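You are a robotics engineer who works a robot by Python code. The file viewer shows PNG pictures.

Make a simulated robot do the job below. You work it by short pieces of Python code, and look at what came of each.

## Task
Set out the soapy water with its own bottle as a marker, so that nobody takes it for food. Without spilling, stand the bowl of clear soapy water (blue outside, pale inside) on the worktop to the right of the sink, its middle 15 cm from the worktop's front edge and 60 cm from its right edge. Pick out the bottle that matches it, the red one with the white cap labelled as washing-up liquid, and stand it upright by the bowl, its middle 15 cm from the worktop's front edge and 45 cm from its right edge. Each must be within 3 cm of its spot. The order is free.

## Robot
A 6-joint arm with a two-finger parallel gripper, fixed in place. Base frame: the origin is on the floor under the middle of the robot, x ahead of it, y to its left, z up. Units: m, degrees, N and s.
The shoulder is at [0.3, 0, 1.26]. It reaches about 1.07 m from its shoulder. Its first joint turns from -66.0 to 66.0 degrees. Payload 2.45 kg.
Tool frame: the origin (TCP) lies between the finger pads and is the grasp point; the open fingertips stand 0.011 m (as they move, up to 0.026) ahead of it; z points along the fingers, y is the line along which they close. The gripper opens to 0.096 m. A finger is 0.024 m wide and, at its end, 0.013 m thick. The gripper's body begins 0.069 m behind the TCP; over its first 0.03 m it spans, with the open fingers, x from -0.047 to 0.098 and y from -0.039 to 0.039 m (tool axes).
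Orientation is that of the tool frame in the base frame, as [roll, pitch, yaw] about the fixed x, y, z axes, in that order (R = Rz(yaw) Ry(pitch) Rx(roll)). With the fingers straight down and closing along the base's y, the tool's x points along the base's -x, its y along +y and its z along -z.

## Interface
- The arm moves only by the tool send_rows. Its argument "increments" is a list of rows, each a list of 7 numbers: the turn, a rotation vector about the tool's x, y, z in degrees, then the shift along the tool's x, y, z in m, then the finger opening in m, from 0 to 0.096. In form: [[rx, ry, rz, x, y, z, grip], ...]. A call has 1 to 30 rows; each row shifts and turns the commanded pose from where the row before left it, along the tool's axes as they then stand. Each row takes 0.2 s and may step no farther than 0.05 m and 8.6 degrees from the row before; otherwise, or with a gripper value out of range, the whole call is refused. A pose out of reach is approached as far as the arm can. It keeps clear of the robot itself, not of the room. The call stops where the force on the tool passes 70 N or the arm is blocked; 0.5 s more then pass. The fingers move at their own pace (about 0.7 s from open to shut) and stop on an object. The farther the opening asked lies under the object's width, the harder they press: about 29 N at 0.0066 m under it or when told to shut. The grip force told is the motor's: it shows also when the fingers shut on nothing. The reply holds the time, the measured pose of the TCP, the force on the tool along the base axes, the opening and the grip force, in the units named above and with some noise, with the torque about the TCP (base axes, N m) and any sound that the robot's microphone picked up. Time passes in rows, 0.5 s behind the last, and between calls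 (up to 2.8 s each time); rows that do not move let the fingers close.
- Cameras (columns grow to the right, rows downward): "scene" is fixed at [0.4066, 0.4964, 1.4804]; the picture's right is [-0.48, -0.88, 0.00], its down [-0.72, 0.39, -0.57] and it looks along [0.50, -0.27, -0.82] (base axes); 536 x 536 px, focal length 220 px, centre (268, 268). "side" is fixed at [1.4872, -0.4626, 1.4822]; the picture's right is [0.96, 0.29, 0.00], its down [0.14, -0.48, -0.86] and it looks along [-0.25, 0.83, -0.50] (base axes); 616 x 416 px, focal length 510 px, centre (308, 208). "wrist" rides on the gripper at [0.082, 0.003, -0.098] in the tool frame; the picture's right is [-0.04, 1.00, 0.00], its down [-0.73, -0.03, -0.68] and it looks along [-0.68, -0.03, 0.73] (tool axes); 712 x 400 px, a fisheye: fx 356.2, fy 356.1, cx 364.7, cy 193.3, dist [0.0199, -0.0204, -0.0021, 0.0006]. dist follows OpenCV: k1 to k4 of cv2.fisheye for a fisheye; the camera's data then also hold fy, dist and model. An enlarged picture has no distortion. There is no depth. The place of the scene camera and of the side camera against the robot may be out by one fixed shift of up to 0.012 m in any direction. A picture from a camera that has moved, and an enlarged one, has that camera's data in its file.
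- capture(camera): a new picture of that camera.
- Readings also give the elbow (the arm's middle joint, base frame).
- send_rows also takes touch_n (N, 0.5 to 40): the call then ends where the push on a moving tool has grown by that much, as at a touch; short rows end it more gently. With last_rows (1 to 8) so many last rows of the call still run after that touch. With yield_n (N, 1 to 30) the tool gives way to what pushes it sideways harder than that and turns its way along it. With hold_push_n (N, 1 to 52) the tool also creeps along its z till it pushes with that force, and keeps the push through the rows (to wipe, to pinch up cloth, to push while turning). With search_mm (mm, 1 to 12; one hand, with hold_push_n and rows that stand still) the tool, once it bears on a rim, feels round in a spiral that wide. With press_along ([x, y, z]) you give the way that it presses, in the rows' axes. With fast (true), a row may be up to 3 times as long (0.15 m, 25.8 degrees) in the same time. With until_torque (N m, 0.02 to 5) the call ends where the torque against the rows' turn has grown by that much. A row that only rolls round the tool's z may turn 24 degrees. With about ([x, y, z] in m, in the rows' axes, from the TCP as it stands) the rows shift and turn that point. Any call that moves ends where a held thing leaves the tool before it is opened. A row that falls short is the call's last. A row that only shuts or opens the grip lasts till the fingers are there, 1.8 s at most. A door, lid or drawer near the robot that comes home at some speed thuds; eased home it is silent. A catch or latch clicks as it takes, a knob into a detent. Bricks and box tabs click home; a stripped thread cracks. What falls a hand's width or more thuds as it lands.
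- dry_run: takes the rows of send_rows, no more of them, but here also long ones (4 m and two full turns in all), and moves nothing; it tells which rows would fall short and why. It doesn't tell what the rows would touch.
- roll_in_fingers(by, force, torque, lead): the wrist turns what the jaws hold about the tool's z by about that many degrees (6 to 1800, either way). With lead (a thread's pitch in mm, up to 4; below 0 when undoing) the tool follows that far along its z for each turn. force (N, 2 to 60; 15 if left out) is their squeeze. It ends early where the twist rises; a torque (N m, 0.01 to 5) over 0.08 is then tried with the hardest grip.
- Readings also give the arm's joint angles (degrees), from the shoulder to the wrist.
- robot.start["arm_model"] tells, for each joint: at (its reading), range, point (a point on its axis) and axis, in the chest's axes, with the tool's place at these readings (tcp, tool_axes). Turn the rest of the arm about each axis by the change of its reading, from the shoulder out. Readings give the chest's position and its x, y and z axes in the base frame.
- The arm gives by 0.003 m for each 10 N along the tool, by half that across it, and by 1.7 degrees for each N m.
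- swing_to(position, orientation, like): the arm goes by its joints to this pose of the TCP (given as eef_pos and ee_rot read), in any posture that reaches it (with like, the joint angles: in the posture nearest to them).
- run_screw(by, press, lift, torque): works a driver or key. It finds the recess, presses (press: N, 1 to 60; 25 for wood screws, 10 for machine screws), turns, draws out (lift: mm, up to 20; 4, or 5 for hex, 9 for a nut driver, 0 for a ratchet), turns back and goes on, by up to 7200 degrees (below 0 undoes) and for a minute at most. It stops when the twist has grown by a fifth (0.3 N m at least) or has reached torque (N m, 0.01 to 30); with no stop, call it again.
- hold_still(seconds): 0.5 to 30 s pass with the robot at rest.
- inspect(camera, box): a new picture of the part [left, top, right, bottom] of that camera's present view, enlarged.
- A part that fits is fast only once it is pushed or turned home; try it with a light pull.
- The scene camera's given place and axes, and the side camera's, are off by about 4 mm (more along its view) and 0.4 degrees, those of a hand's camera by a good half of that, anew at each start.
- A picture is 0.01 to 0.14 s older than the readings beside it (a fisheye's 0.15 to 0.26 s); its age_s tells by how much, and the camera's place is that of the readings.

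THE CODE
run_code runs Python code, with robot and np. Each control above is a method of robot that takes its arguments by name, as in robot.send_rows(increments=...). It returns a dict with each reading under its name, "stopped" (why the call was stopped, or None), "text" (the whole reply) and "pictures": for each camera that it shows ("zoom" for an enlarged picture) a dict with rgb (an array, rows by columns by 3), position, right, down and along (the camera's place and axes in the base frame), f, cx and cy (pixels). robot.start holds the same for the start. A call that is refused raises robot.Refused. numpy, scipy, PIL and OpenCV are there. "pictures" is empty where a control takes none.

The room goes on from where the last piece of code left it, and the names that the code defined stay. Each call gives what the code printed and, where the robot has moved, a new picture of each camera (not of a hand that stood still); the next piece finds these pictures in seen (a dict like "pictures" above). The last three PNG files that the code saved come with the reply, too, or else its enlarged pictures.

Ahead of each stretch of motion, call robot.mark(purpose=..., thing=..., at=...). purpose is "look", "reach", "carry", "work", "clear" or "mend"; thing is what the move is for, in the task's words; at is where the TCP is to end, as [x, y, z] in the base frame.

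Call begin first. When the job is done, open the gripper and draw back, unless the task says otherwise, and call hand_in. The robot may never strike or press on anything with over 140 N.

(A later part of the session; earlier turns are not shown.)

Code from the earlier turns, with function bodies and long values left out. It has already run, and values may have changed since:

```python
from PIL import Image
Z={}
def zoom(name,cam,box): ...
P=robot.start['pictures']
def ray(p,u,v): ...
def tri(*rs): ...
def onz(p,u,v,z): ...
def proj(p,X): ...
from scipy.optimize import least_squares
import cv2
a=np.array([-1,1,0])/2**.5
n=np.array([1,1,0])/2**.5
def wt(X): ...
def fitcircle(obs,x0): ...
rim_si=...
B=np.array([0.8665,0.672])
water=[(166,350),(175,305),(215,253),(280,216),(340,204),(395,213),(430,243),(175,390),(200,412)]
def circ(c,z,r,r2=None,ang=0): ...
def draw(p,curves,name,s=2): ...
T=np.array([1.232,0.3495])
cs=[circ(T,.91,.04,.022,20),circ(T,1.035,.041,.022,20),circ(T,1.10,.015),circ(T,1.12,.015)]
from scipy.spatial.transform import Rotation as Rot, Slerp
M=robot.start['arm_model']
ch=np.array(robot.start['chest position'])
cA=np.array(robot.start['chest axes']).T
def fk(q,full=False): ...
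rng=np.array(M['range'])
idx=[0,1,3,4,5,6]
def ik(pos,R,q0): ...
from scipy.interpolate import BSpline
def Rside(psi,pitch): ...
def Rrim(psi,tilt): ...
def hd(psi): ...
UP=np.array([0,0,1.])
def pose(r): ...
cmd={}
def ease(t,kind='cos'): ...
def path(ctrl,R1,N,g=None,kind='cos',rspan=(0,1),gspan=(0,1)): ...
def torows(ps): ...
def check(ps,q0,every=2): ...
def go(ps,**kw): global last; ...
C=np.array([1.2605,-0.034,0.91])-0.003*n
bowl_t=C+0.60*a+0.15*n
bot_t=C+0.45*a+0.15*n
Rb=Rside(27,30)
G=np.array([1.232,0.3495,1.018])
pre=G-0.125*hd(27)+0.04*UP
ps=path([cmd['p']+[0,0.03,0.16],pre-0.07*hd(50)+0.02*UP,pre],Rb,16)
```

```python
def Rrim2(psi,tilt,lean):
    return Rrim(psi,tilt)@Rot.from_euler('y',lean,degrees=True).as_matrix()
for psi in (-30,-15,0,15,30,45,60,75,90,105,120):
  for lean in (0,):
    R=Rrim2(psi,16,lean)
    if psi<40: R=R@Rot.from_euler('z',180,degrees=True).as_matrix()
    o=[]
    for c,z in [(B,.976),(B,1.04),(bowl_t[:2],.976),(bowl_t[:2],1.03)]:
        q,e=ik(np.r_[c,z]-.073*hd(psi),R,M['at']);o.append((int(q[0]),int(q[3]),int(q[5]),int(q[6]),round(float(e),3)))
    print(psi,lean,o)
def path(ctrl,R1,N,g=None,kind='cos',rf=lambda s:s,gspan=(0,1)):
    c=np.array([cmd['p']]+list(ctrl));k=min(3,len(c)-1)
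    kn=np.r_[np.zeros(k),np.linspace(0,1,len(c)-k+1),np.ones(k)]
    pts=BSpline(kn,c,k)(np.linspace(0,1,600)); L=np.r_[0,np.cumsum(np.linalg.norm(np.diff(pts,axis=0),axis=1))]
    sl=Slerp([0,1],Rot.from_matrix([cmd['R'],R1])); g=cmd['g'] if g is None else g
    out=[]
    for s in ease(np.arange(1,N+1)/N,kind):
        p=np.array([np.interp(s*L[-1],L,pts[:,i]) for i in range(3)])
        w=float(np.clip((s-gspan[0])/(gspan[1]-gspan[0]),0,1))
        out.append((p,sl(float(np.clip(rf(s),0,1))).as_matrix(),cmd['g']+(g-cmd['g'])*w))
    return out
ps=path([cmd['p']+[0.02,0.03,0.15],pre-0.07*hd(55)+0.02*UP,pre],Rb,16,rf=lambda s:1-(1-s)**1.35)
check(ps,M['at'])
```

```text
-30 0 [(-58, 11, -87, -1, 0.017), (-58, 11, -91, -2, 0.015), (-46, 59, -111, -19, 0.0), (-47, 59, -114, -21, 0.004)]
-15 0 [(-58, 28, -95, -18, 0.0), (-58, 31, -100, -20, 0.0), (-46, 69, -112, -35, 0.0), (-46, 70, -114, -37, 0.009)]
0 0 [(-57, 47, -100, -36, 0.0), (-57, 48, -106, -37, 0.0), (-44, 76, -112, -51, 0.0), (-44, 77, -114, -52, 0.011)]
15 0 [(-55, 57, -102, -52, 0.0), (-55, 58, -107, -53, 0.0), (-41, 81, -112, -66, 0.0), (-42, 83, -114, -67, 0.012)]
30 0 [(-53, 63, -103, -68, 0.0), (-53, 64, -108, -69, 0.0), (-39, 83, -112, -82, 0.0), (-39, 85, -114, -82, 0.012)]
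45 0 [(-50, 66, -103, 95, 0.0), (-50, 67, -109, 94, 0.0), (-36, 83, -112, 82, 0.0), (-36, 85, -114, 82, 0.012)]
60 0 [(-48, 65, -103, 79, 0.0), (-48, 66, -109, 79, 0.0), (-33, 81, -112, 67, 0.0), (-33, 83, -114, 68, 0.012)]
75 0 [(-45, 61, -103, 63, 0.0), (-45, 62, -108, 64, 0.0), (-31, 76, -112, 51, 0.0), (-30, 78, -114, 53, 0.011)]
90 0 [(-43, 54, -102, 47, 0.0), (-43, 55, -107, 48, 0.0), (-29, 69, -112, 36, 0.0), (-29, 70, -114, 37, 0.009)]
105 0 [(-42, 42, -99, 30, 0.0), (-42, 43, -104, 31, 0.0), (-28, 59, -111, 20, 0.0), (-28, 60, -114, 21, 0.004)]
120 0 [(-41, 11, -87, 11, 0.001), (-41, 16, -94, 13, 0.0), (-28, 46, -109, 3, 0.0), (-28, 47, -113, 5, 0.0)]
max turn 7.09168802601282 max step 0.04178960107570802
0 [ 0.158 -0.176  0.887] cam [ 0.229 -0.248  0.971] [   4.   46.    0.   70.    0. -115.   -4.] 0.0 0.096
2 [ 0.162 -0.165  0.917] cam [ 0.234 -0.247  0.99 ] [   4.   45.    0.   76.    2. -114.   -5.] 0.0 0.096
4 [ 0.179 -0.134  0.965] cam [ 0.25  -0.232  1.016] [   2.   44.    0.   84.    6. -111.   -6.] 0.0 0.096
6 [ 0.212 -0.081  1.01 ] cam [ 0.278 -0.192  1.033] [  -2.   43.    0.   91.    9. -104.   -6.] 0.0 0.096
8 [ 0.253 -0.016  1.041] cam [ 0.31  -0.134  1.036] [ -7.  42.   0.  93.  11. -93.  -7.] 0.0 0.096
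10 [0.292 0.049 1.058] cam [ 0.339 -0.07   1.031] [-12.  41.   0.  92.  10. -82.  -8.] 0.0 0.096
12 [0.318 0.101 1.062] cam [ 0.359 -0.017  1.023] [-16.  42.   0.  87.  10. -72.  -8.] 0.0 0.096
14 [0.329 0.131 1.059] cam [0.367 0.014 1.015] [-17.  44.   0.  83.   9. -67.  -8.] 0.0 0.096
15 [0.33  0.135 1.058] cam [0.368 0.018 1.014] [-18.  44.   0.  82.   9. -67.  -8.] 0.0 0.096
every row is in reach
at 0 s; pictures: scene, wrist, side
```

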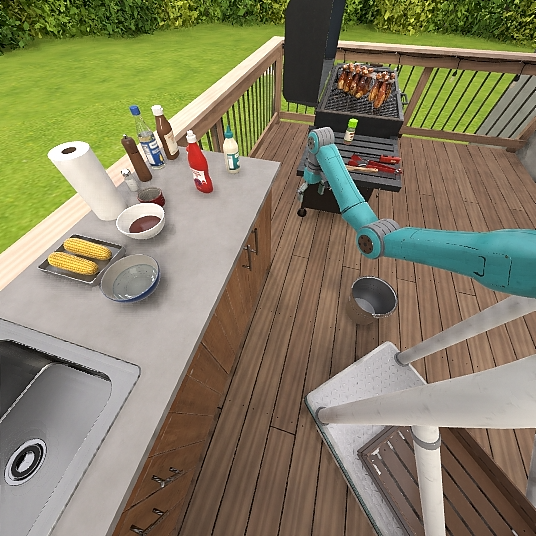

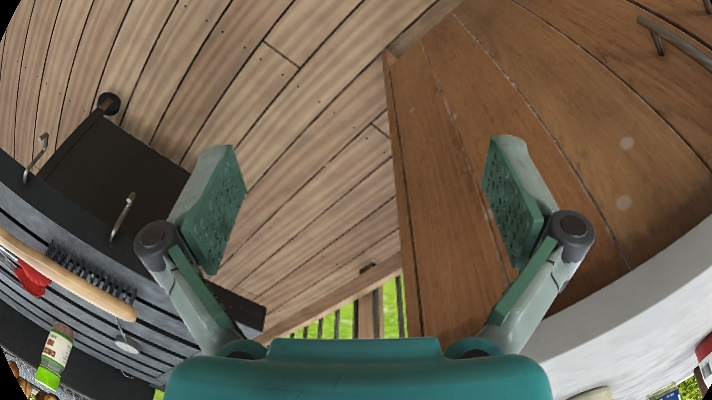

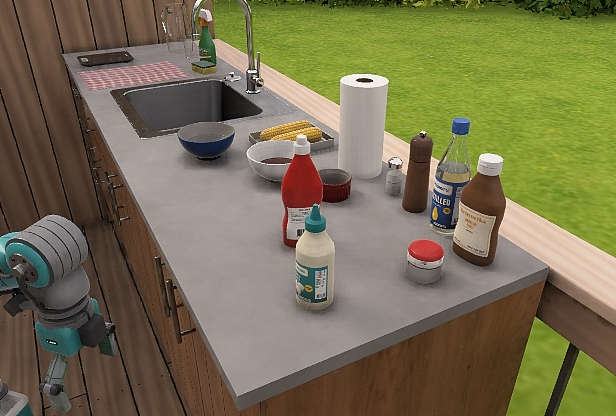

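```python
robot.mark(purpose='reach',thing='red washing-up liquid bottle',at=(G-0.005*hd(27)).tolist())
go(ps);
```

```text
t: 4.4
eef_pos: [1.1205, 0.2901, 1.0622]
ee_rot: [179.7, 59.9, -153.3]
wrist_force: [-0.6, 0.5, -0.3]
ft_torque: [-0.04, 0.02, 0.02]
gripper_width: 0.0962
grasp_force: 0.1
joint angles: [-17.4, 44.0, 0.0, 83.3, 8.8, -67.7, -8.0]
elbow: [0.6263, 0.1021, 0.9677]
joints allow a turn about the tool's z of: [180.0, -160.0]
chest position: [0.3036, 0.0, 1.2598]
chest axes: [[1.0, 0.0, -0.002], [0.0, 1.0, -0.0005], [0.002, 0.0005, 1.0]]
stopped None err [-0.0001 -0.0027  0.0042] [ 0.0889  0.1571 -0.0403]
at 4 s; pictures: scene, wrist, side
```

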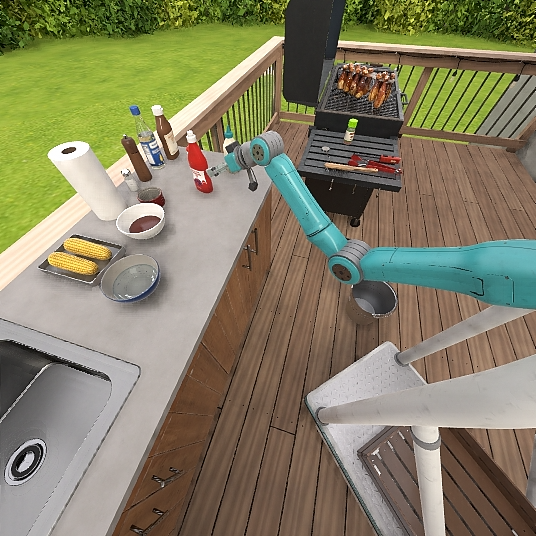

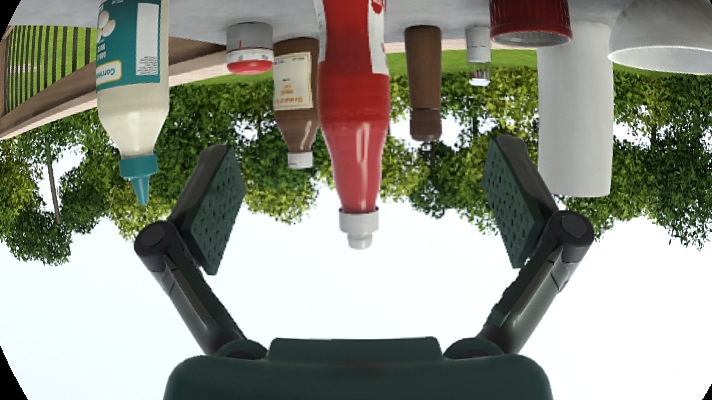

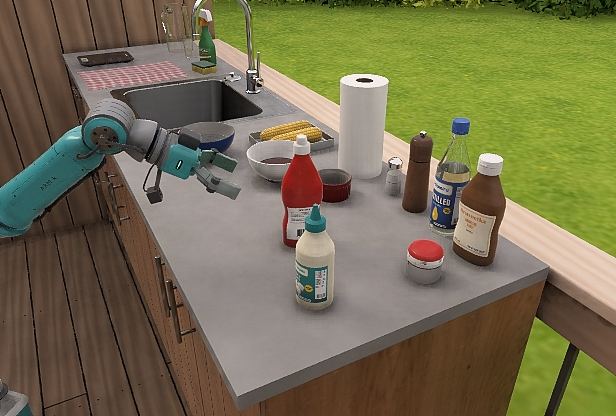

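```python
W1=robot.capture(camera='wrist')['pictures']['wrist']; print({k:v for k,v in W1.items() if k!='rgb'})
for nm,X,uv in [('bottle',[1.232,.3495,1.1355],(360,247)),('mayo',[1.3039,.189,1.095],(143,205)),('bbq',[1.5594,.396,1.1152],(300,168)),('paper',[1.275,.7058,1.1401],(576,191))]:
    o,d=ray(W1,*uv);X=np.array(X);print(nm,proj(W1,X),uv,'shift',(o+d*((X-o)@d))-X)
for (u1,u2,v) in [(318,390,90),(319,389,115),(316,386,5),(338,379,222)]:
    Q=[]
    for u in (u1,u2):
        o,d=ray(W1,u,v);t=((G-o)@hd(27))/(d@hd(27));X=o+t*d;Q.append(((X-G)@hd(117),X[2]))
    print(np.array(Q).ravel())
p=zoom('si_hand','side',[130,115,260,215])
pp,RR=pose(last)
def fingers(pp,RR,w,tip=0.011):
    return [np.array([pp+RR@[x,s*w/2,z] for x,z in [(-.012,tip-.037),(-.012,tip),(.012,tip),(.012,tip-.037),(-.012,tip-.037)]]) for s in (-1,1)]
draw(p,fingers(pp,RR,.096),'o1.png')
p=zoom('sc_hand','scene',[190,120,280,210]);draw(p,fingers(pp,RR,.096),'o2.png')
draw(W1,fingers(pp,RR,.096)+[circ(T,1.105,.015),circ(T,1.12,.015),circ(T,1.02,.04,.024,27)],'o3.png')
```

```text
{'position': array([1.007 , 0.2373, 1.0382]), 'right': array([-0.4328,  0.9008,  0.0371]), 'down': array([-0.1845, -0.1288,  0.9744]), 'along': array([0.8824, 0.4148, 0.2219]), 'f': 356.2, 'cx': 364.7, 'cy': 193.3, 'fy': 356.1, 'dist': array([ 0.0199, -0.0204, -0.0021,  0.0006]), 'model': 'fisheye', 'age_s': 0.244}
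bottle [[374.3839 244.8188]] (360, 247) shift [ 0.0041 -0.0101  0.0011]
mayo [[154.1828 201.7096]] (143, 205) shift [-0.0021 -0.0097  0.001 ]
bbq [[307.0571 164.056 ]] (300, 168) shift [ 0.0023 -0.0117  0.0055]
paper [[579.1285 186.0366]] (576, 191) shift [ 0.0028 -0.0034  0.0074]
[-0.0359  1.02    0.0145  1.0222]
[-0.036   1.0378  0.0133  1.0398]
[-0.0353  0.9573  0.0142  0.9602]
[-0.0264  1.1167  0.0039  1.1175]
si_hand (416, 616, 3) {'position': array([ 1.4872, -0.4626,  1.4822]), 'right': array([0.9581, 0.2865, 0.    ]), 'down': array([ 0.1441, -0.4818, -0.8643]), 'along': array([-0.2477,  0.8281, -0.5029]), 'f': 2122.5, 'cx': 778.1, 'cy': 386.9, 'age_s': 0.083}
sc_hand (536, 536, 3) {'position': array([0.4066, 0.4964, 1.4804]), 'right': array([-0.4753, -0.8798,  0.    ]), 'down': array([-0.7236,  0.391 , -0.5688]), 'along': array([ 0.5004, -0.2704, -0.8225]), 'f': 1308.3, 'cx': 464.5, 'cy': 881.4, 'age_s': 0.056}
at 4 s; pictures: sc_hand.png, o2.png, o3.png
```

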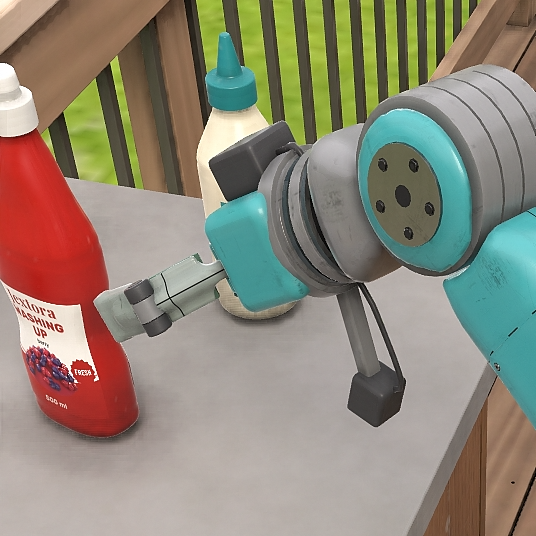

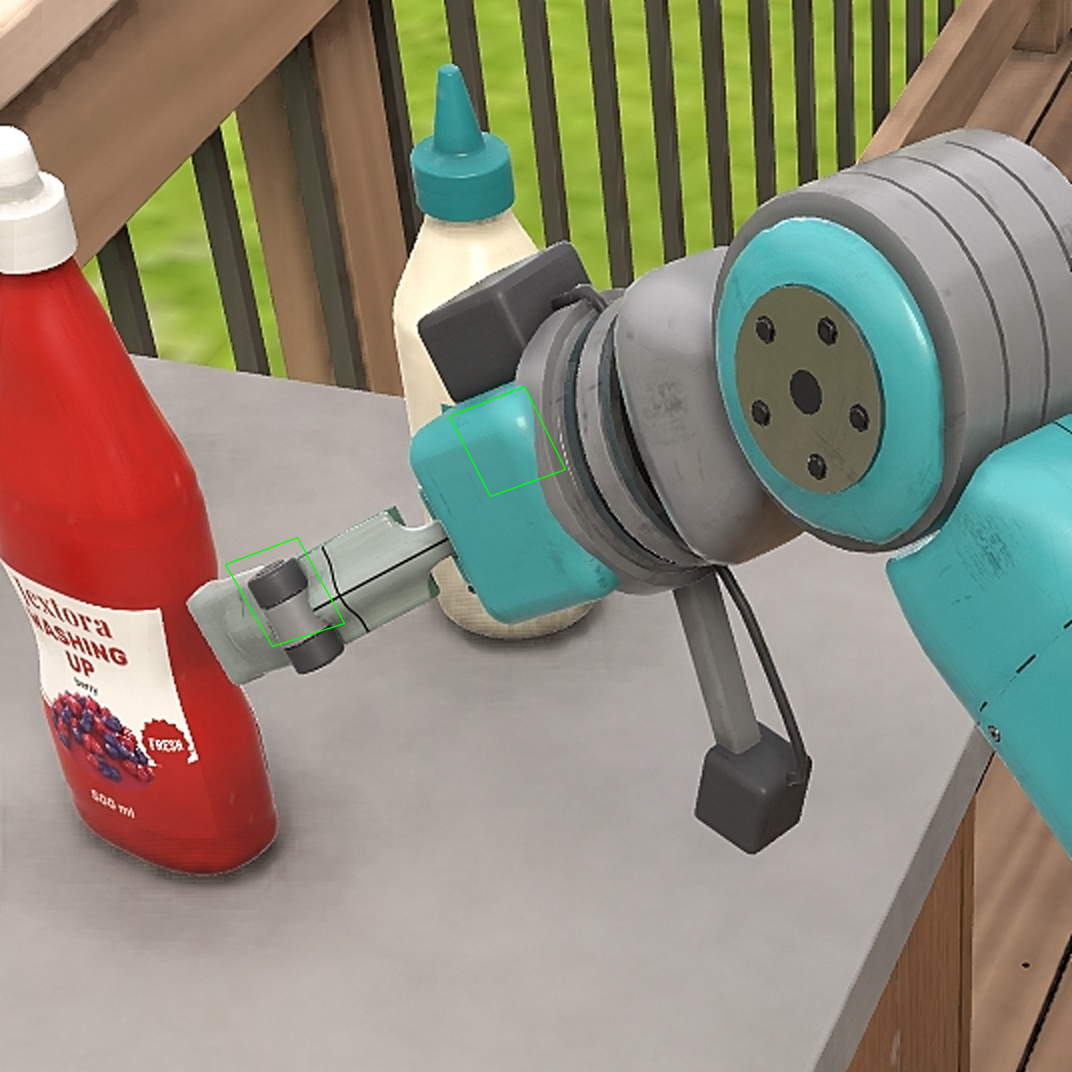

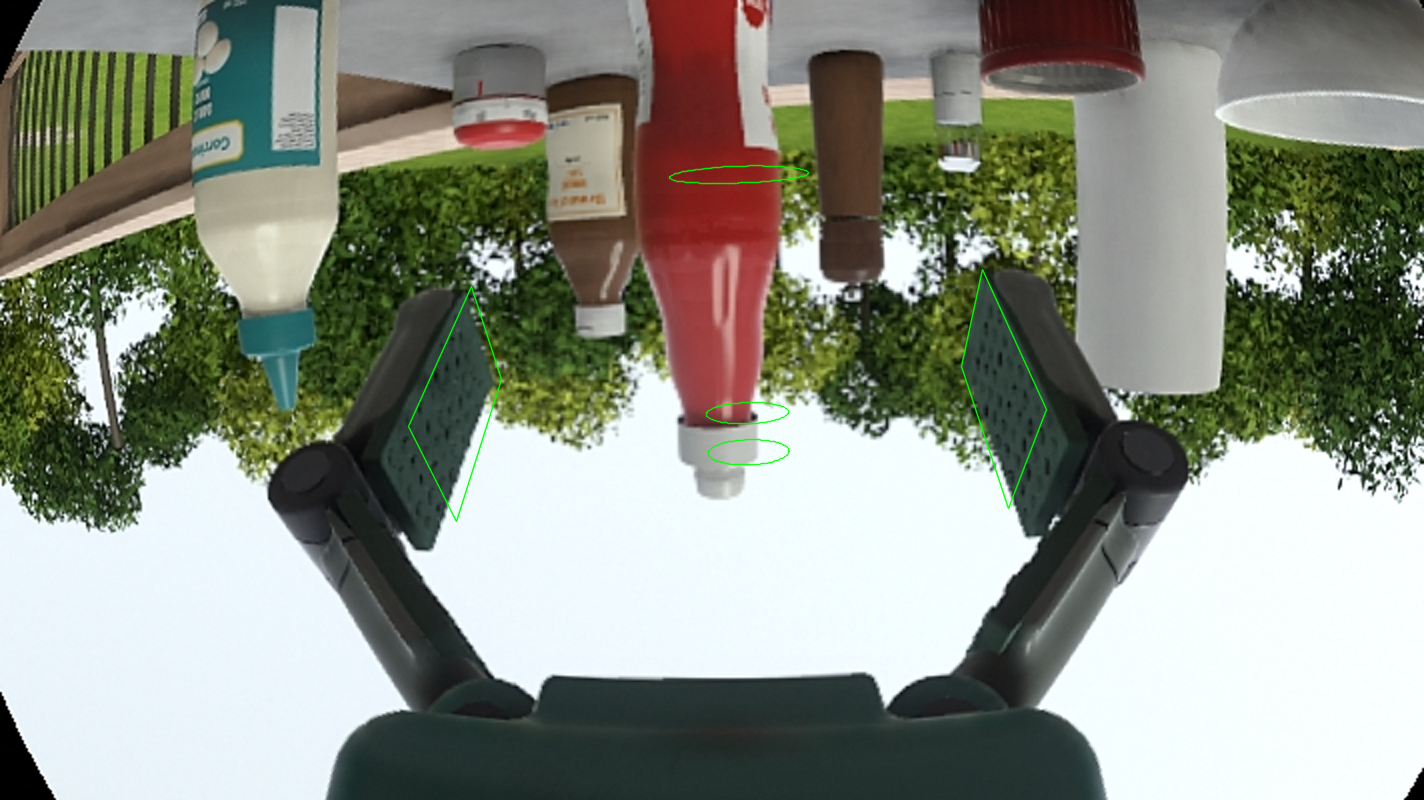

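View /workdir/runs/start0/o1.png

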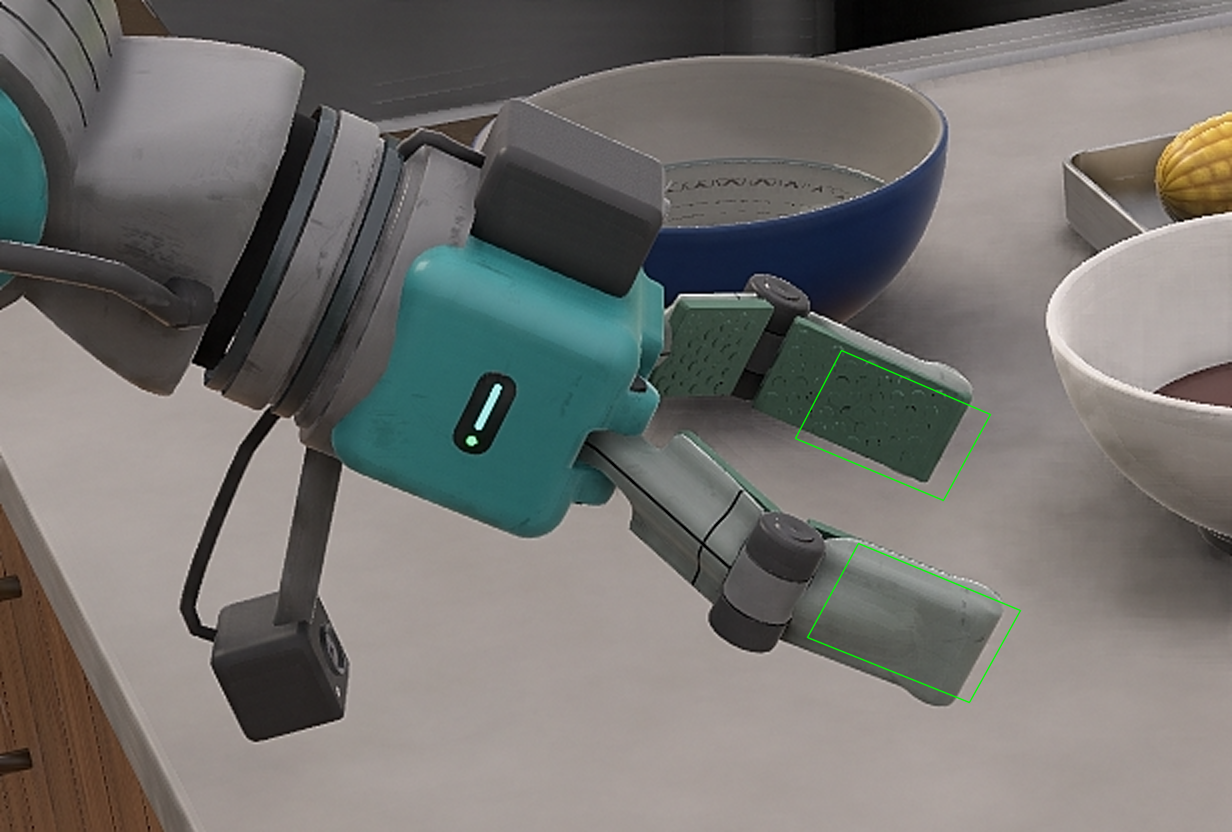

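```python
SH=np.array([0.007,-0.0083,0.0024])
C=np.array([1.2605,-0.034,0.91])-0.003*n+SH
bowl_t=C+0.60*a+0.15*n; bot_t=C+0.45*a+0.15*n; print(bowl_t,bot_t)
cmd['p']=pose(last)[0]
G=np.array([1.232,0.3495,1.018])+SH; Rb=Rside(28,30)
Gt=G-0.002*hd(28)
robot.mark(purpose='reach',thing='red washing-up liquid bottle',at=Gt.tolist())
ps=path([Gt-0.06*hd(28)+0.015*UP,Gt],Rb,8)
ps+=[(Gt,Rb,0.065),(Gt,Rb,0.038)]
go(ps);
```

```text
[0.9472 0.4859 0.9124] [1.0532 0.3798 0.9124]
t: 7.7
eef_pos: [1.236, 0.342, 1.0173]
ee_rot: [-179.7, 59.8, -151.9]
wrist_force: [1.1, -0.9, -0.2]
mean force: [-0.12, -0.31, 0.26]
ft_torque: [0.06, 0.02, -0.04]
gripper_width: 0.0486
grasp_force: 28.4
joint angles: [-18.2, 61.7, 0.0, 41.0, 12.0, -43.7, -13.8]
elbow: [0.6943, 0.1281, 1.0852]
joints allow a turn about the tool's z of: [180.0, -150.0]
chest position: [0.3038, 0.0001, 1.2598]
chest axes: [[1.0, 0.0, -0.0021], [0.0, 1.0, -0.0005], [0.0021, 0.0005, 1.0]]
stopped None err [-0.0012  0.0017 -0.0031] [-0.2268  0.1058 -0.1595]
at 8 s; pictures: scene, wrist, side
```

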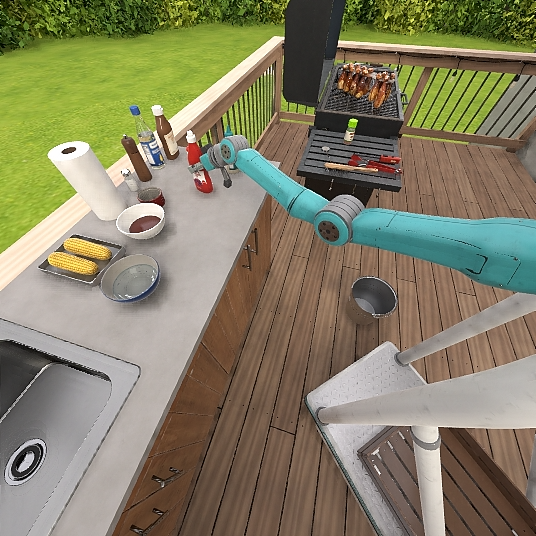

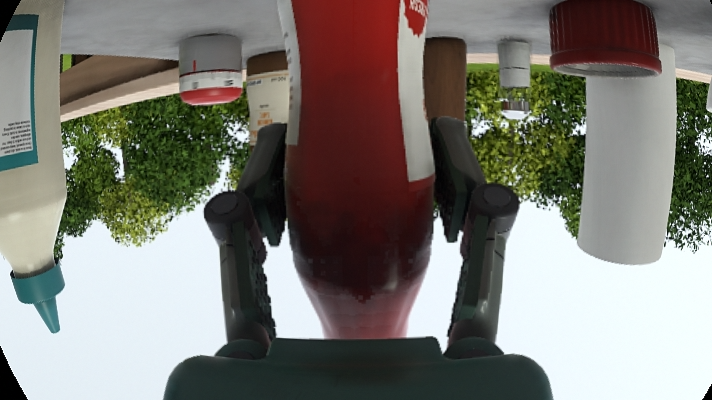

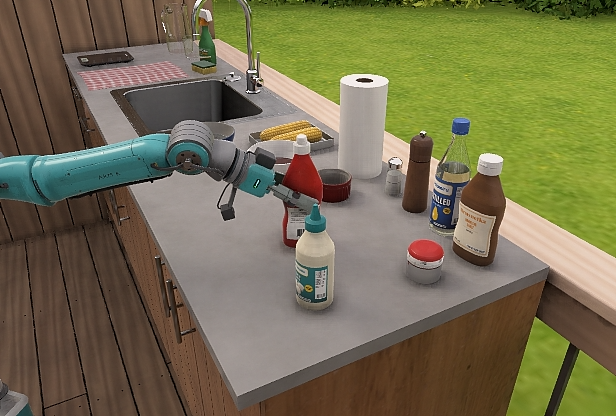

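```python
grip_meas=pose(last)[0]
d=np.r_[bot_t[:2]-G[:2],0]
Pt=Gt+d
robot.mark(purpose='carry',thing='red washing-up liquid bottle',at=Pt.tolist())
ps=path([Gt+0.04*UP,Gt+0.5*d+0.045*UP,Pt+0.04*UP,Pt+0.008*UP],Rb,13)
go(ps);
print('rel',pose(last)[0]-grip_meas-d)
zoom('si_b','side',[170,120,290,250]);
```

```text
t: 10.8
eef_pos: [1.0509, 0.3813, 1.0237]
ee_rot: [-179.7, 59.8, -151.8]
wrist_force: [0.4, 0.7, -5.7]
ft_torque: [-0.03, 0.01, 0.01]
gripper_width: 0.0486
grasp_force: 29.1
joint angles: [-26.6, 38.1, 0.0, 88.6, 1.1, -66.8, -1.2]
elbow: [0.5747, 0.1386, 0.9355]
joints allow a turn about the tool's z of: [170.0, -170.0]
chest position: [0.3037, 0.0003, 1.2598]
chest axes: [[1.0, 0.0001, -0.0021], [-0.0001, 1.0, -0.0007], [0.0021, 0.0007, 1.0]]
stopped None err [-0.0006  0.0024 -0.0047] [-0.2269  0.1056 -0.0595]
rel [0.0007 0.0007 0.0064]
si_b (416, 616, 3) {'position': array([ 1.4872, -0.4626,  1.4822]), 'right': array([0.9581, 0.2865, 0.    ]), 'down': array([ 0.1441, -0.4818, -0.8643]), 'along': array([-0.2477,  0.8281, -0.5029]), 'f': 1632.7, 'cx': 557.6, 'cy': 281.6, 'age_s': 0.09}
at 11 s; pictures: scene, wrist, side, si_b.png
```

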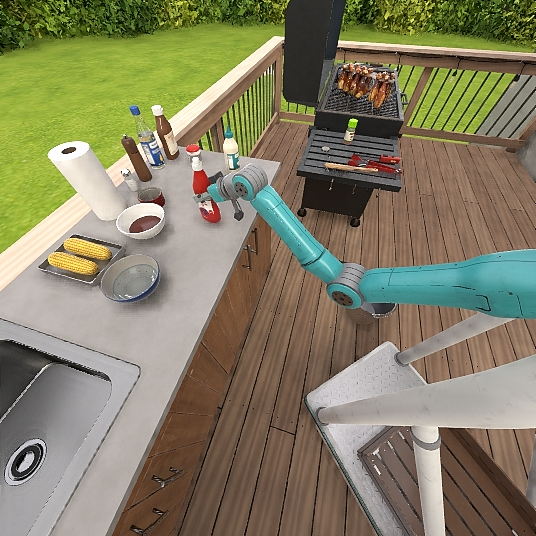

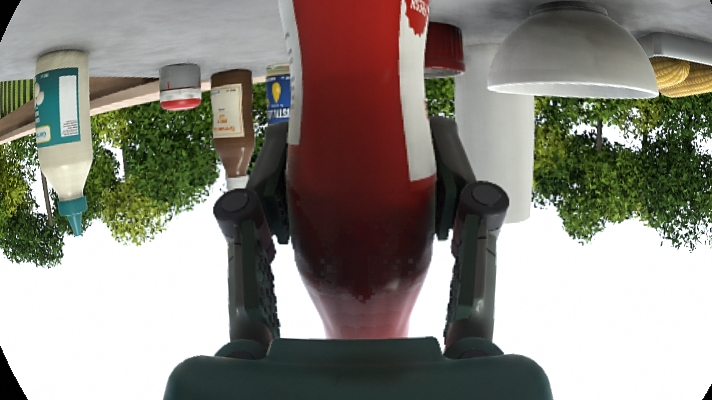

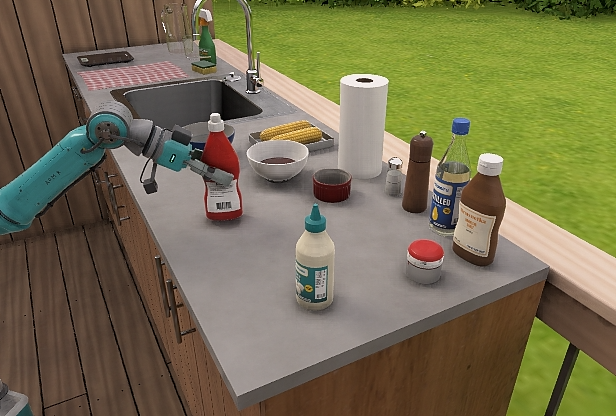

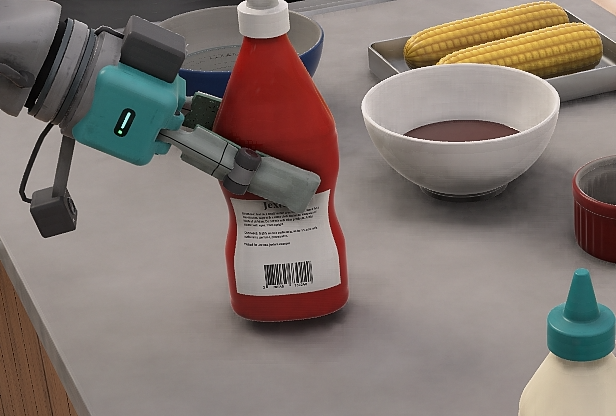

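```python
err0=pose(last)[0]-cmd['p']
ps=path([cmd['p']-0.010*UP],Rb,5,kind='lin')
go(ps,touch_n=4);
print('rel',pose(last)[0]-grip_meas-d)
```

```text
t: 12.6
eef_pos: [1.0513, 0.3812, 1.0172]
ee_rot: [-179.7, 59.8, -151.9]
wrist_force: [-0.6, 0.4, -4.0]
ft_torque: [0.0, 0.0, -0.01]
gripper_width: 0.0486
grasp_force: 29.3
joint angles: [-26.7, 37.7, 0.0, 88.2, 1.0, -66.0, -1.2]
elbow: [0.5737, 0.1358, 0.9349]
joints allow a turn about the tool's z of: [170.0, -170.0]
chest position: [0.3037, 0.0003, 1.2598]
chest axes: [[1.0, 0.0, -0.0021], [0.0, 1.0, -0.0007], [0.0021, 0.0007, 1.0]]
stopped in row 5: the force on the tool changed by as much as was asked; the commanded pose now lies on the row's line, as far along as the tool got
stopped stopped in row 5: the force on the tool changed by as much as was asked; the commanded pose now lies on the row's line, as far along as the tool got err [-0.0002  0.0023 -0.0012] [-0.2268  0.1058 -0.1595]
rel [ 0.0011  0.0006 -0.0001]
at 13 s; pictures: scene, wrist, side
```

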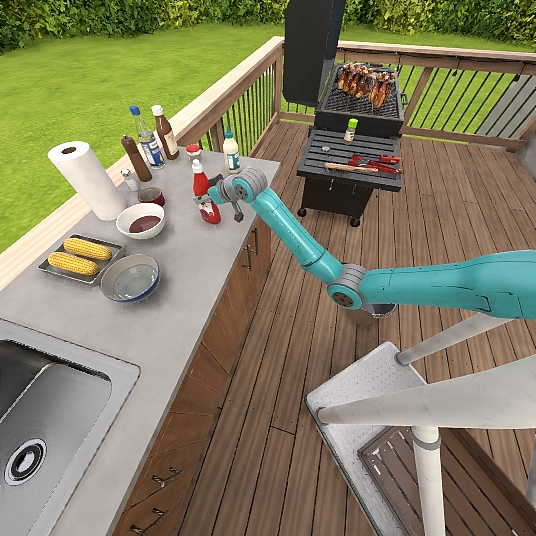

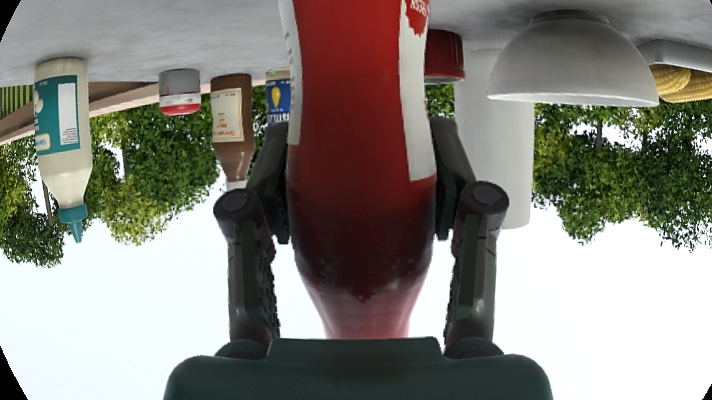

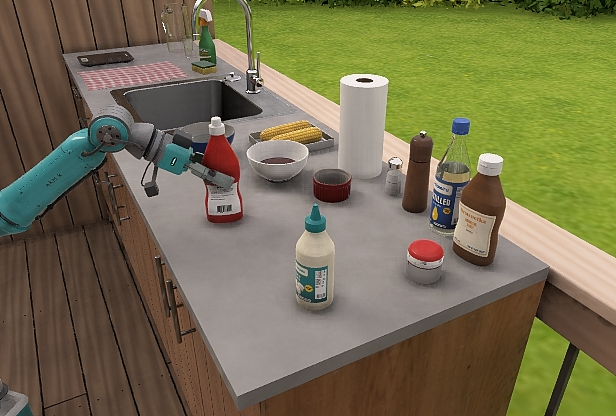

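```python
p=Z['si_bowl'];im=p['rgb'].astype(int)
blue=(im[...,2]-im[...,0])>12
Bs=np.array([0.8672,0.673])
t=np.linspace(0,2*np.pi,720)
ys,xs=np.nonzero(blue[150:310,150:450]); hull=cv2.convexHull(np.r_[np.c_[xs+150,ys+150],np.array(rim_si)].astype(np.float32))
for z in np.arange(.977,.925,-.005):
    best=0
    for r in np.arange(.04,.08,.0002):
        q=proj(p,circ(Bs,z,r)); ds=np.array([cv2.pointPolygonTest(hull,(float(u),float(v)),True) for u,v in q])
        low=q[:,1]>160
        if (ds[(q[:,0]<305)&low].min()+ds[(q[:,0]>=305)&low].min())/2>=-0.5: best=r
    print(round(z,3),round(best,4))
Bc=np.r_[B,0.9792]+SH; print(Bc)
def Rrim3(psi,tilt,lean):
    return Rrim(psi,tilt)@Rot.from_euler('z',180,degrees=True).as_matrix()@Rot.from_euler('y',lean,degrees=True).as_matrix()
for psi in (-15,0,15,30):
  for tilt,lean in ((16,0),(18,0),(16,-6),(16,-10)):
    R=Rrim3(psi,tilt,lean);o=[]
    for c,z in [(Bc[:2],.979),(Bc[:2],1.04),(bowl_t[:2],.979),(bowl_t[:2],1.0),(bowl_t[:2],1.03)]:
        q,e=ik(np.r_[c,z]-.073*hd(psi),R,M['at']);o.append((int(q[0]),int(q[3]),round(float(q[5]),1),round(float(e),3)))
    print(psi,tilt,lean,o)
```

```text
0.977 0.0748
0.972 0.0734
0.967 0.0714
0.962 0.0694
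0.957 0.067
0.952 0.0642
0.947 0.0606
0.942 0.057
0.937 0.051
0.932 0.0436
0.927 0
[0.8735 0.6637 0.9816]
-15 16 0 [(-57, 31, -96.8, 0.0), (-57, 33, -102.0, 0.0), (-45, 69, -112.8, 0.0), (-45, 69, -114.6, 0.0), (-45, 70, -115.0, 0.009)]
-15 18 0 [(-58, 33, -96.9, 0.0), (-58, 35, -102.0, 0.0), (-45, 70, -112.0, 0.0), (-45, 70, -113.8, 0.0), (-45, 71, -115.0, 0.006)]
-15 16 -6 [(-57, 44, -97.5, 0.0), (-57, 45, -102.4, 0.0), (-44, 74, -110.3, 0.0), (-44, 75, -112.2, 0.0), (-44, 75, -114.8, 0.0)]
-15 16 -10 [(-56, 50, -96.7, 0.0), (-56, 51, -101.7, 0.0), (-43, 77, -108.5, 0.0), (-43, 78, -110.4, 0.0), (-43, 78, -113.0, 0.0)]
0 16 0 [(-56, 48, -101.6, 0.0), (-56, 49, -106.5, 0.0), (-43, 76, -113.1, 0.0), (-43, 77, -115.0, 0.0), (-43, 78, -115.0, 0.011)]
0 18 0 [(-56, 50, -101.2, 0.0), (-56, 51, -106.0, 0.0), (-43, 78, -112.1, 0.0), (-43, 78, -114.0, 0.0), (-43, 79, -115.0, 0.007)]
0 16 -6 [(-55, 56, -100.3, 0.0), (-55, 57, -105.3, 0.0), (-42, 80, -111.1, 0.0), (-42, 80, -113.0, 0.0), (-42, 81, -115.0, 0.003)]
0 16 -10 [(-54, 60, -99.0, 0.0), (-54, 61, -104.1, 0.0), (-41, 82, -109.5, 0.0), (-41, 83, -111.5, 0.0), (-41, 83, -114.2, 0.0)]
15 16 0 [(-54, 58, -103.4, 0.0), (-54, 59, -108.3, 0.0), (-41, 81, -113.2, 0.0), (-41, 82, -115.0, 0.001), (-41, 83, -115.0, 0.012)]
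15 18 0 [(-55, 60, -102.6, 0.0), (-55, 61, -107.6, 0.0), (-41, 83, -111.9, 0.0), (-41, 83, -113.9, 0.0), (-41, 84, -115.0, 0.007)]
15 16 -6 [(-53, 63, -101.9, 0.0), (-53, 64, -107.0, 0.0), (-39, 83, -111.8, 0.0), (-39, 84, -113.8, 0.0), (-39, 84, -115.0, 0.006)]
15 16 -10 [(-52, 65, -100.8, 0.0), (-52, 66, -106.0, 0.0), (-38, 84, -110.7, 0.0), (-38, 85, -112.7, 0.0), (-38, 85, -115.0, 0.002)]
30 16 0 [(-52, 64, -104.1, 0.0), (-52, 65, -109.2, 0.0), (-38, 83, -113.2, 0.0), (-38, 84, -115.0, 0.001), (-38, 85, -115.0, 0.012)]
30 18 0 [(-52, 66, -103.1, 0.0), (-52, 67, -108.2, 0.0), (-38, 85, -111.8, 0.0), (-38, 86, -113.8, 0.0), (-38, 86, -115.0, 0.006)]
30 16 -6 [(-50, 66, -103.1, 0.0), (-50, 67, -108.3, 0.0), (-36, 84, -112.6, 0.0), (-36, 84, -114.6, 0.0), (-36, 86, -115.0, 0.01)]
30 16 -10 [(-49, 68, -102.3, 0.0), (-49, 69, -107.5, 0.0), (-35, 84, -112.1, 0.0), (-35, 85, -114.1, 0.0), (-34, 86, -115.0, 0.007)]
at 13 s; pictures: none, as the robot has not moved
```

```python
cmd['p']=np.r_[cmd['p'][:2],pose(last)[0][2]+0.0035]
back=cmd['p']-0.088*hd(28)+0.028*UP
robot.mark(purpose='clear',thing='red washing-up liquid bottle',at=back.tolist())
ps=[(cmd['p'],Rb,0.082)]
g0=cmd['g'];cmd['g']=0.082
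ps+=path([back],Rb,6)
go(ps);
psi=10;tilt=23
Rw=Rrim3(psi,tilt,0)
Gw=Bc-0.0733*hd(psi)+0.004*Rw[:,2]
prew=Gw-0.068*Rw[:,2]
ps=path([cmd['p']-0.03*hd(28)+0.04*hd(118)+0.012*UP,prew+[0.0,-0.12,0.03],prew],Rw,14,g=0.04,rf=lambda s:s**1.1,gspan=(0.2,0.9))
check(ps,last['joint angles'])
```

```text
t: 15.0
eef_pos: [0.9732, 0.3416, 1.0436]
ee_rot: [179.8, 60.2, -152.3]
wrist_force: [0.0, 0.1, -0.2]
ft_torque: [-0.04, 0.01, 0.0]
gripper_width: 0.082
grasp_force: 0.1
joint angles: [-26.5, 30.3, 0.0, 106.6, 1.3, -76.7, -0.9]
elbow: [0.5353, 0.1165, 0.899]
joints allow a turn about the tool's z of: [170.0, -170.0]
chest position: [0.3035, 0.0001, 1.2599]
chest axes: [[1.0, 0.0, -0.0019], [0.0, 1.0, -0.0006], [0.0019, 0.0006, 1.0]]
stopped None err [-0.0006  0.004  -0.0051] [ 0.1816 -0.1303 -0.1266]
max turn 9.652458580121674 max step 0.0421773224996984
0 [0.481 0.063 1.05 ] cam [ 0.516 -0.056  1.006] [-26.  31.   0. 107.   1. -78.  -2.] 0.0 0.082
2 [0.517 0.058 1.055] cam [ 0.541 -0.066  1.018] [-29.  31.   0. 109.   0. -83.  -6.] 0.0 0.082
4 [0.582 0.059 1.059] cam [ 0.584 -0.071  1.039] [-35.  33.   0. 109.  -3. -92. -14.] 0.0 0.077
6 [0.664 0.069 1.06 ] cam [ 0.639 -0.059  1.068] [ -43.   38.    0.  105.   -7. -102.  -25.] 0.0 0.064
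8 [0.743 0.09  1.057] cam [ 0.696 -0.026  1.095] [ -51.   45.    0.   94.  -12. -108.  -36.] 0.0 0.051
10 [0.802 0.118 1.049] cam [0.744 0.019 1.112] [ -56.   51.    0.   81.  -16. -110.  -45.] 0.0 0.041
12 [0.831 0.14  1.042] cam [0.768 0.054 1.118] [ -58.   56.    0.   69.  -18. -109.  -49.] 0.0 0.04
13 [0.834 0.143 1.041] cam [0.771 0.059 1.119] [ -58.   57.    0.   68.  -18. -108.  -50.] 0.0 0.04
every row is in reach
at 15 s; pictures: scene, wrist, side
```

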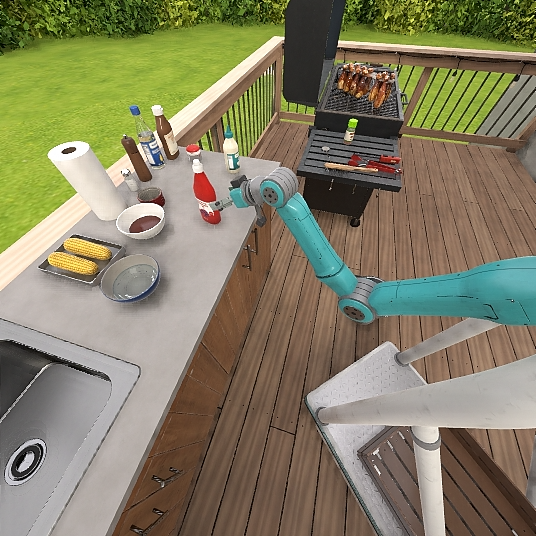

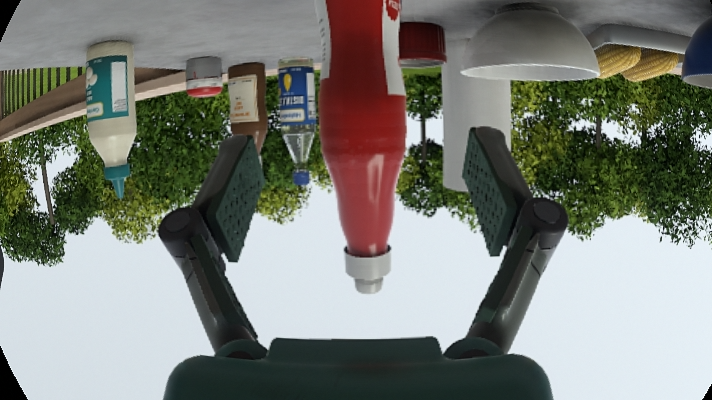

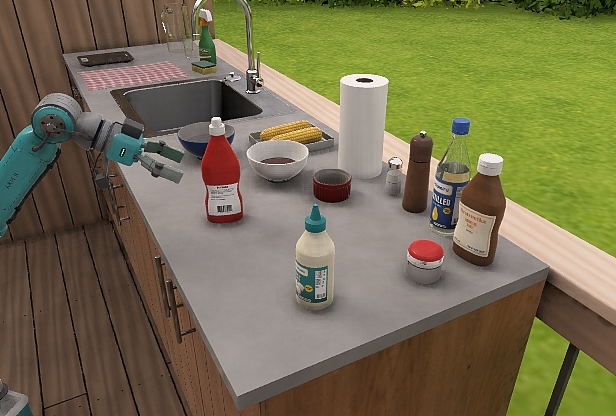

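```python
cmd['p']=cmd['p']+[0,0.003,-0.0042]
ps=path([cmd['p']-0.03*hd(28)+0.04*hd(118)+0.014*UP,prew+[0.0,-0.12,0.03],prew],Rw,16,g=0.04,gspan=(0.2,0.9))
print(np.linalg.norm(np.array(torows(ps))[:,:3],axis=1).max())
robot.mark(purpose='reach',thing='bowl of soapy water',at=Gw.tolist())
go(ps);
```

```text
8.160128806891468
t: 18.6
eef_pos: [0.7767, 0.6462, 1.0401]
ee_rot: [-156.8, -0.2, -80.1]
wrist_force: [0.5, 0.1, 0.0]
ft_torque: [0.03, 0.01, -0.01]
gripper_width: 0.0397
grasp_force: 0.0
joint angles: [-58.3, 56.9, 0.0, 68.5, -18.2, -108.8, -50.0]
elbow: [0.508, 0.3381, 1.0521]
joints allow a turn about the tool's z of: [220.0, -120.0]
chest position: [0.3025, 0.0014, 1.26]
chest axes: [[1.0, 0.0001, -0.0018], [-0.0001, 1.0, -0.0012], [0.0018, 0.0012, 1.0]]
stopped None err [ 0.     -0.0004 -0.0004] [-0.1624 -0.2315 -0.0997]
at 19 s; pictures: scene, wrist, side
```

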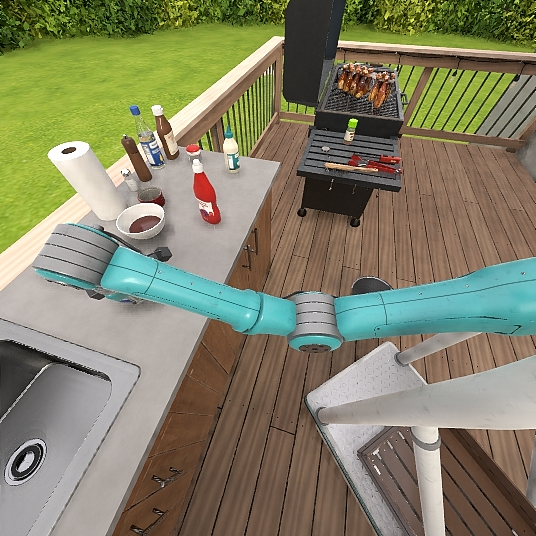

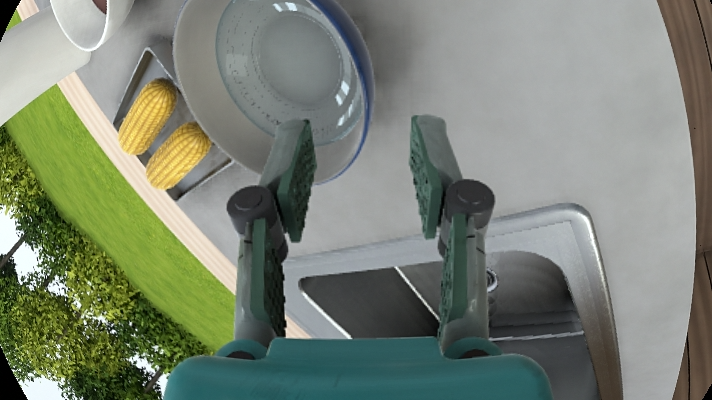

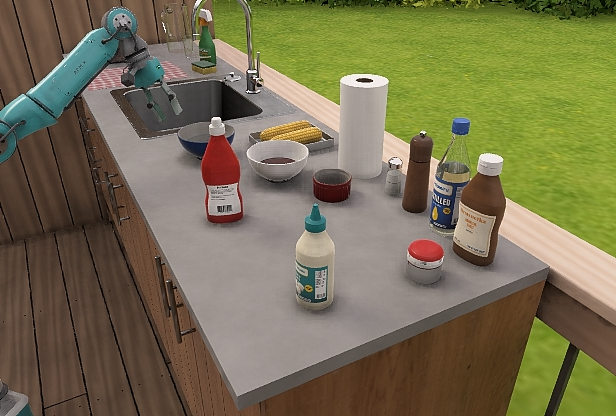

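```python
W2=robot.capture(camera='wrist')['pictures']['wrist']
pp,RR=pose(last)
edge=np.array([C+s*a for s in np.linspace(.6,1.6,50)])
draw(W2,[circ(Bc,Bc[2],.074),circ(Bc,Bc[2]-.031,.0614),edge]+fingers(pp,RR,.04,.024),'o1.png')
```

```text
at 19 s; pictures: o1.png
```

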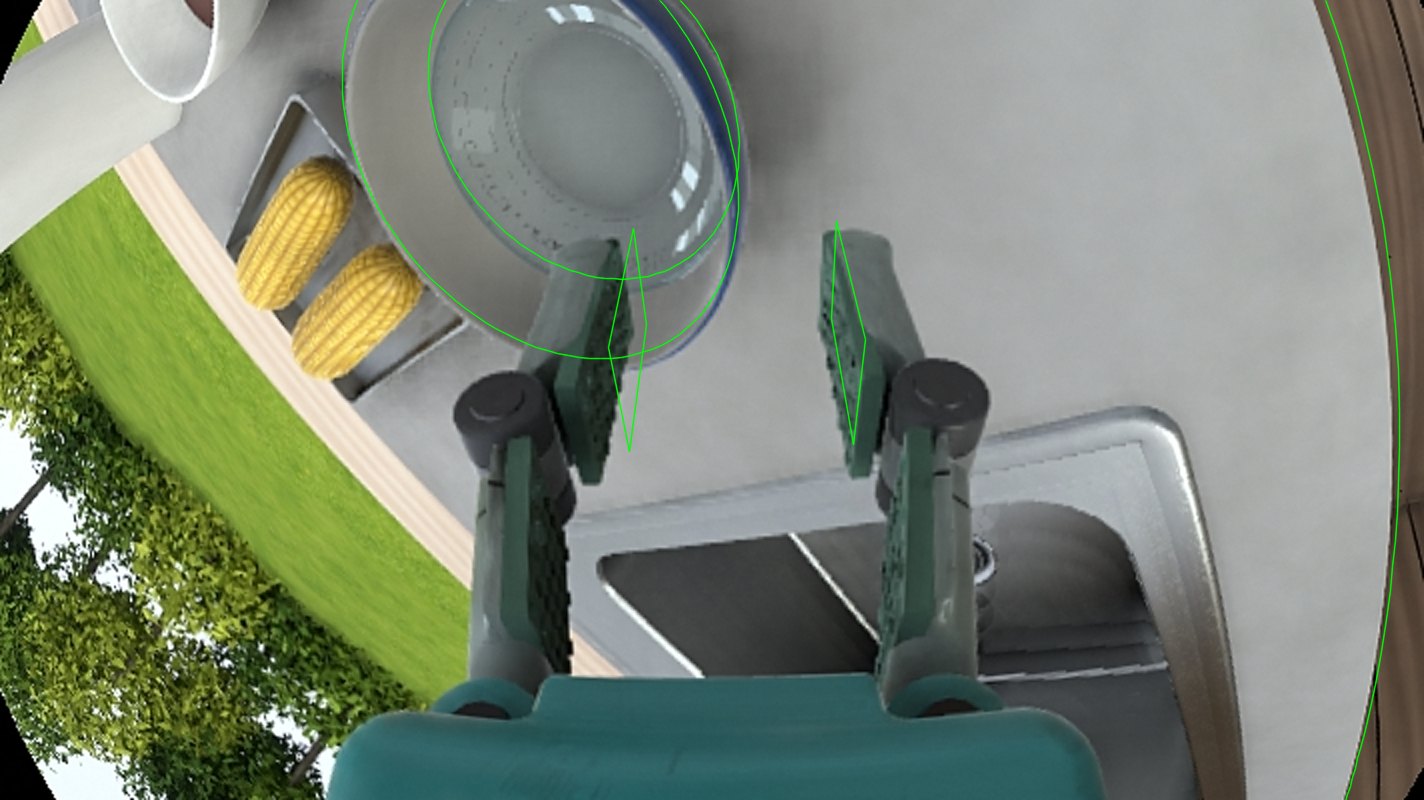

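```python
print(RR.T@(W2['position']-pp), RR.T@W2['along'],RR.T@W2['right'])
rimw=np.array([(347,90),(352,40),(372,0),(360,170),(400,250),(460,315),(520,353),(650,364),(700,328),(730,270),(738,210),(728,150),(700,90),(665,42),(625,0)])/2
for k in range(3):
    r=robot.capture(camera='wrist');W=r['pictures']['wrist']
    print(r.get('eef_pos'),r.get('ee_rot'),W['position'],W['along'])
    for z in (.979,.982,.985):
        Q=np.array([onz(W,u,v,z)[:2] for u,v in rimw]); s=least_squares(lambda x:np.hypot(*(Q-x[:2]).T)-x[2],[.9,.65,.07]);print(z,s.x,np.abs(s.fun).max())
print(seen['wrist']['position'],seen['wrist']['along'])
zoom('w_rim','wrist',[160,0,460,200]);
```

```text
[ 0.0813  0.0017 -0.0981] [-0.6783 -0.026   0.7344] [-0.0406  0.9992 -0.0021]
None None [0.751  0.5595 1.1299] [ 0.1923  0.7198 -0.6671]
0.979 [0.8747 0.6727 0.0748] 0.0009639342622537461
0.982 [0.8722 0.6705 0.0733] 0.0009447710217316968
0.985 [0.8698 0.6682 0.0718] 0.0009256073107217766
None None [0.751  0.5595 1.1299] [ 0.1923  0.7198 -0.6671]
0.979 [0.8747 0.6727 0.0748] 0.0009639342622537461
0.982 [0.8722 0.6705 0.0733] 0.0009447710217316968
0.985 [0.8698 0.6682 0.0718] 0.0009256073107217766
None None [0.751  0.5595 1.1299] [ 0.1923  0.7198 -0.6671]
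0.979 [0.8747 0.6727 0.0748] 0.0009639342622537461
0.982 [0.8722 0.6705 0.0733] 0.0009447710217316968
0.985 [0.8698 0.6682 0.0718] 0.0009256073107217766
[0.751  0.5595 1.1299] [ 0.1923  0.7198 -0.6671]
w_rim (712, 712, 3) {'position': array([0.751 , 0.5595, 1.1299]), 'right': array([-0.9123, -0.1194, -0.3918]), 'down': array([-0.3616,  0.6839,  0.6336]), 'along': array([ 0.1923,  0.7198, -0.6671]), 'f': 688.7, 'cx': 502.4, 'cy': 586.0, 'age_s': 0.244}
at 19 s; pictures: w_rim.png
```

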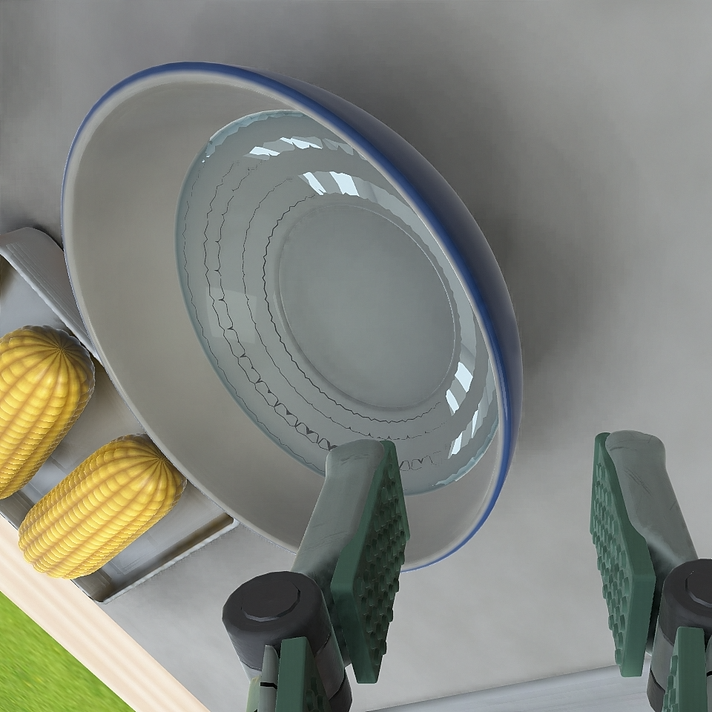

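```python
Bc=np.array([0.8712,0.669,0.9815])
Gw=Bc-0.0733*hd(psi)+0.0045*Rw[:,2]
robot.mark(purpose='reach',thing='bowl of soapy water',at=Gw.tolist())
ps=path([Gw-0.03*Rw[:,2],Gw],Rw,7,g=0.026,gspan=(0.5,1))
ps+=[(Gw,Rw,0.014),(Gw,Rw,0.0),(Gw,Rw,0.0)]
go(ps);
zoom('si_g','side',[150,70,260,180]);
```

```text
t: 22.7
eef_pos: [0.8001, 0.6563, 0.9778]
ee_rot: [-157.9, -0.1, -80.3]
wrist_force: [1.1, -0.4, -1.2]
mean force: [-0.5, -0.15, -0.1]
ft_torque: [-0.03, 0.41, 0.01]
gripper_width: 0.0122
grasp_force: 28.9
joint angles: [-57.1, 56.1, 0.0, 60.6, -16.5, -100.8, -48.2]
elbow: [0.5123, 0.3296, 1.0461]
joints allow a turn about the tool's z of: [220.0, -120.0]
chest position: [0.3027, 0.0015, 1.2599]
chest axes: [[1.0, 0.0, -0.0019], [0.0, 1.0, -0.0014], [0.0019, 0.0014, 1.0]]
stopped None err [-0.0006 -0.0003  0.0004] [-0.2525  0.8696 -0.3008]
si_g (416, 616, 3) {'position': array([ 1.4872, -0.4626,  1.4822]), 'right': array([0.9581, 0.2865, 0.    ]), 'down': array([ 0.1441, -0.4818, -0.8643]), 'along': array([-0.2477,  0.8281, -0.5029]), 'f': 1929.5, 'cx': 697.5, 'cy': 521.9, 'age_s': 0.081}
at 23 s; pictures: scene, wrist, side, si_g.png
```

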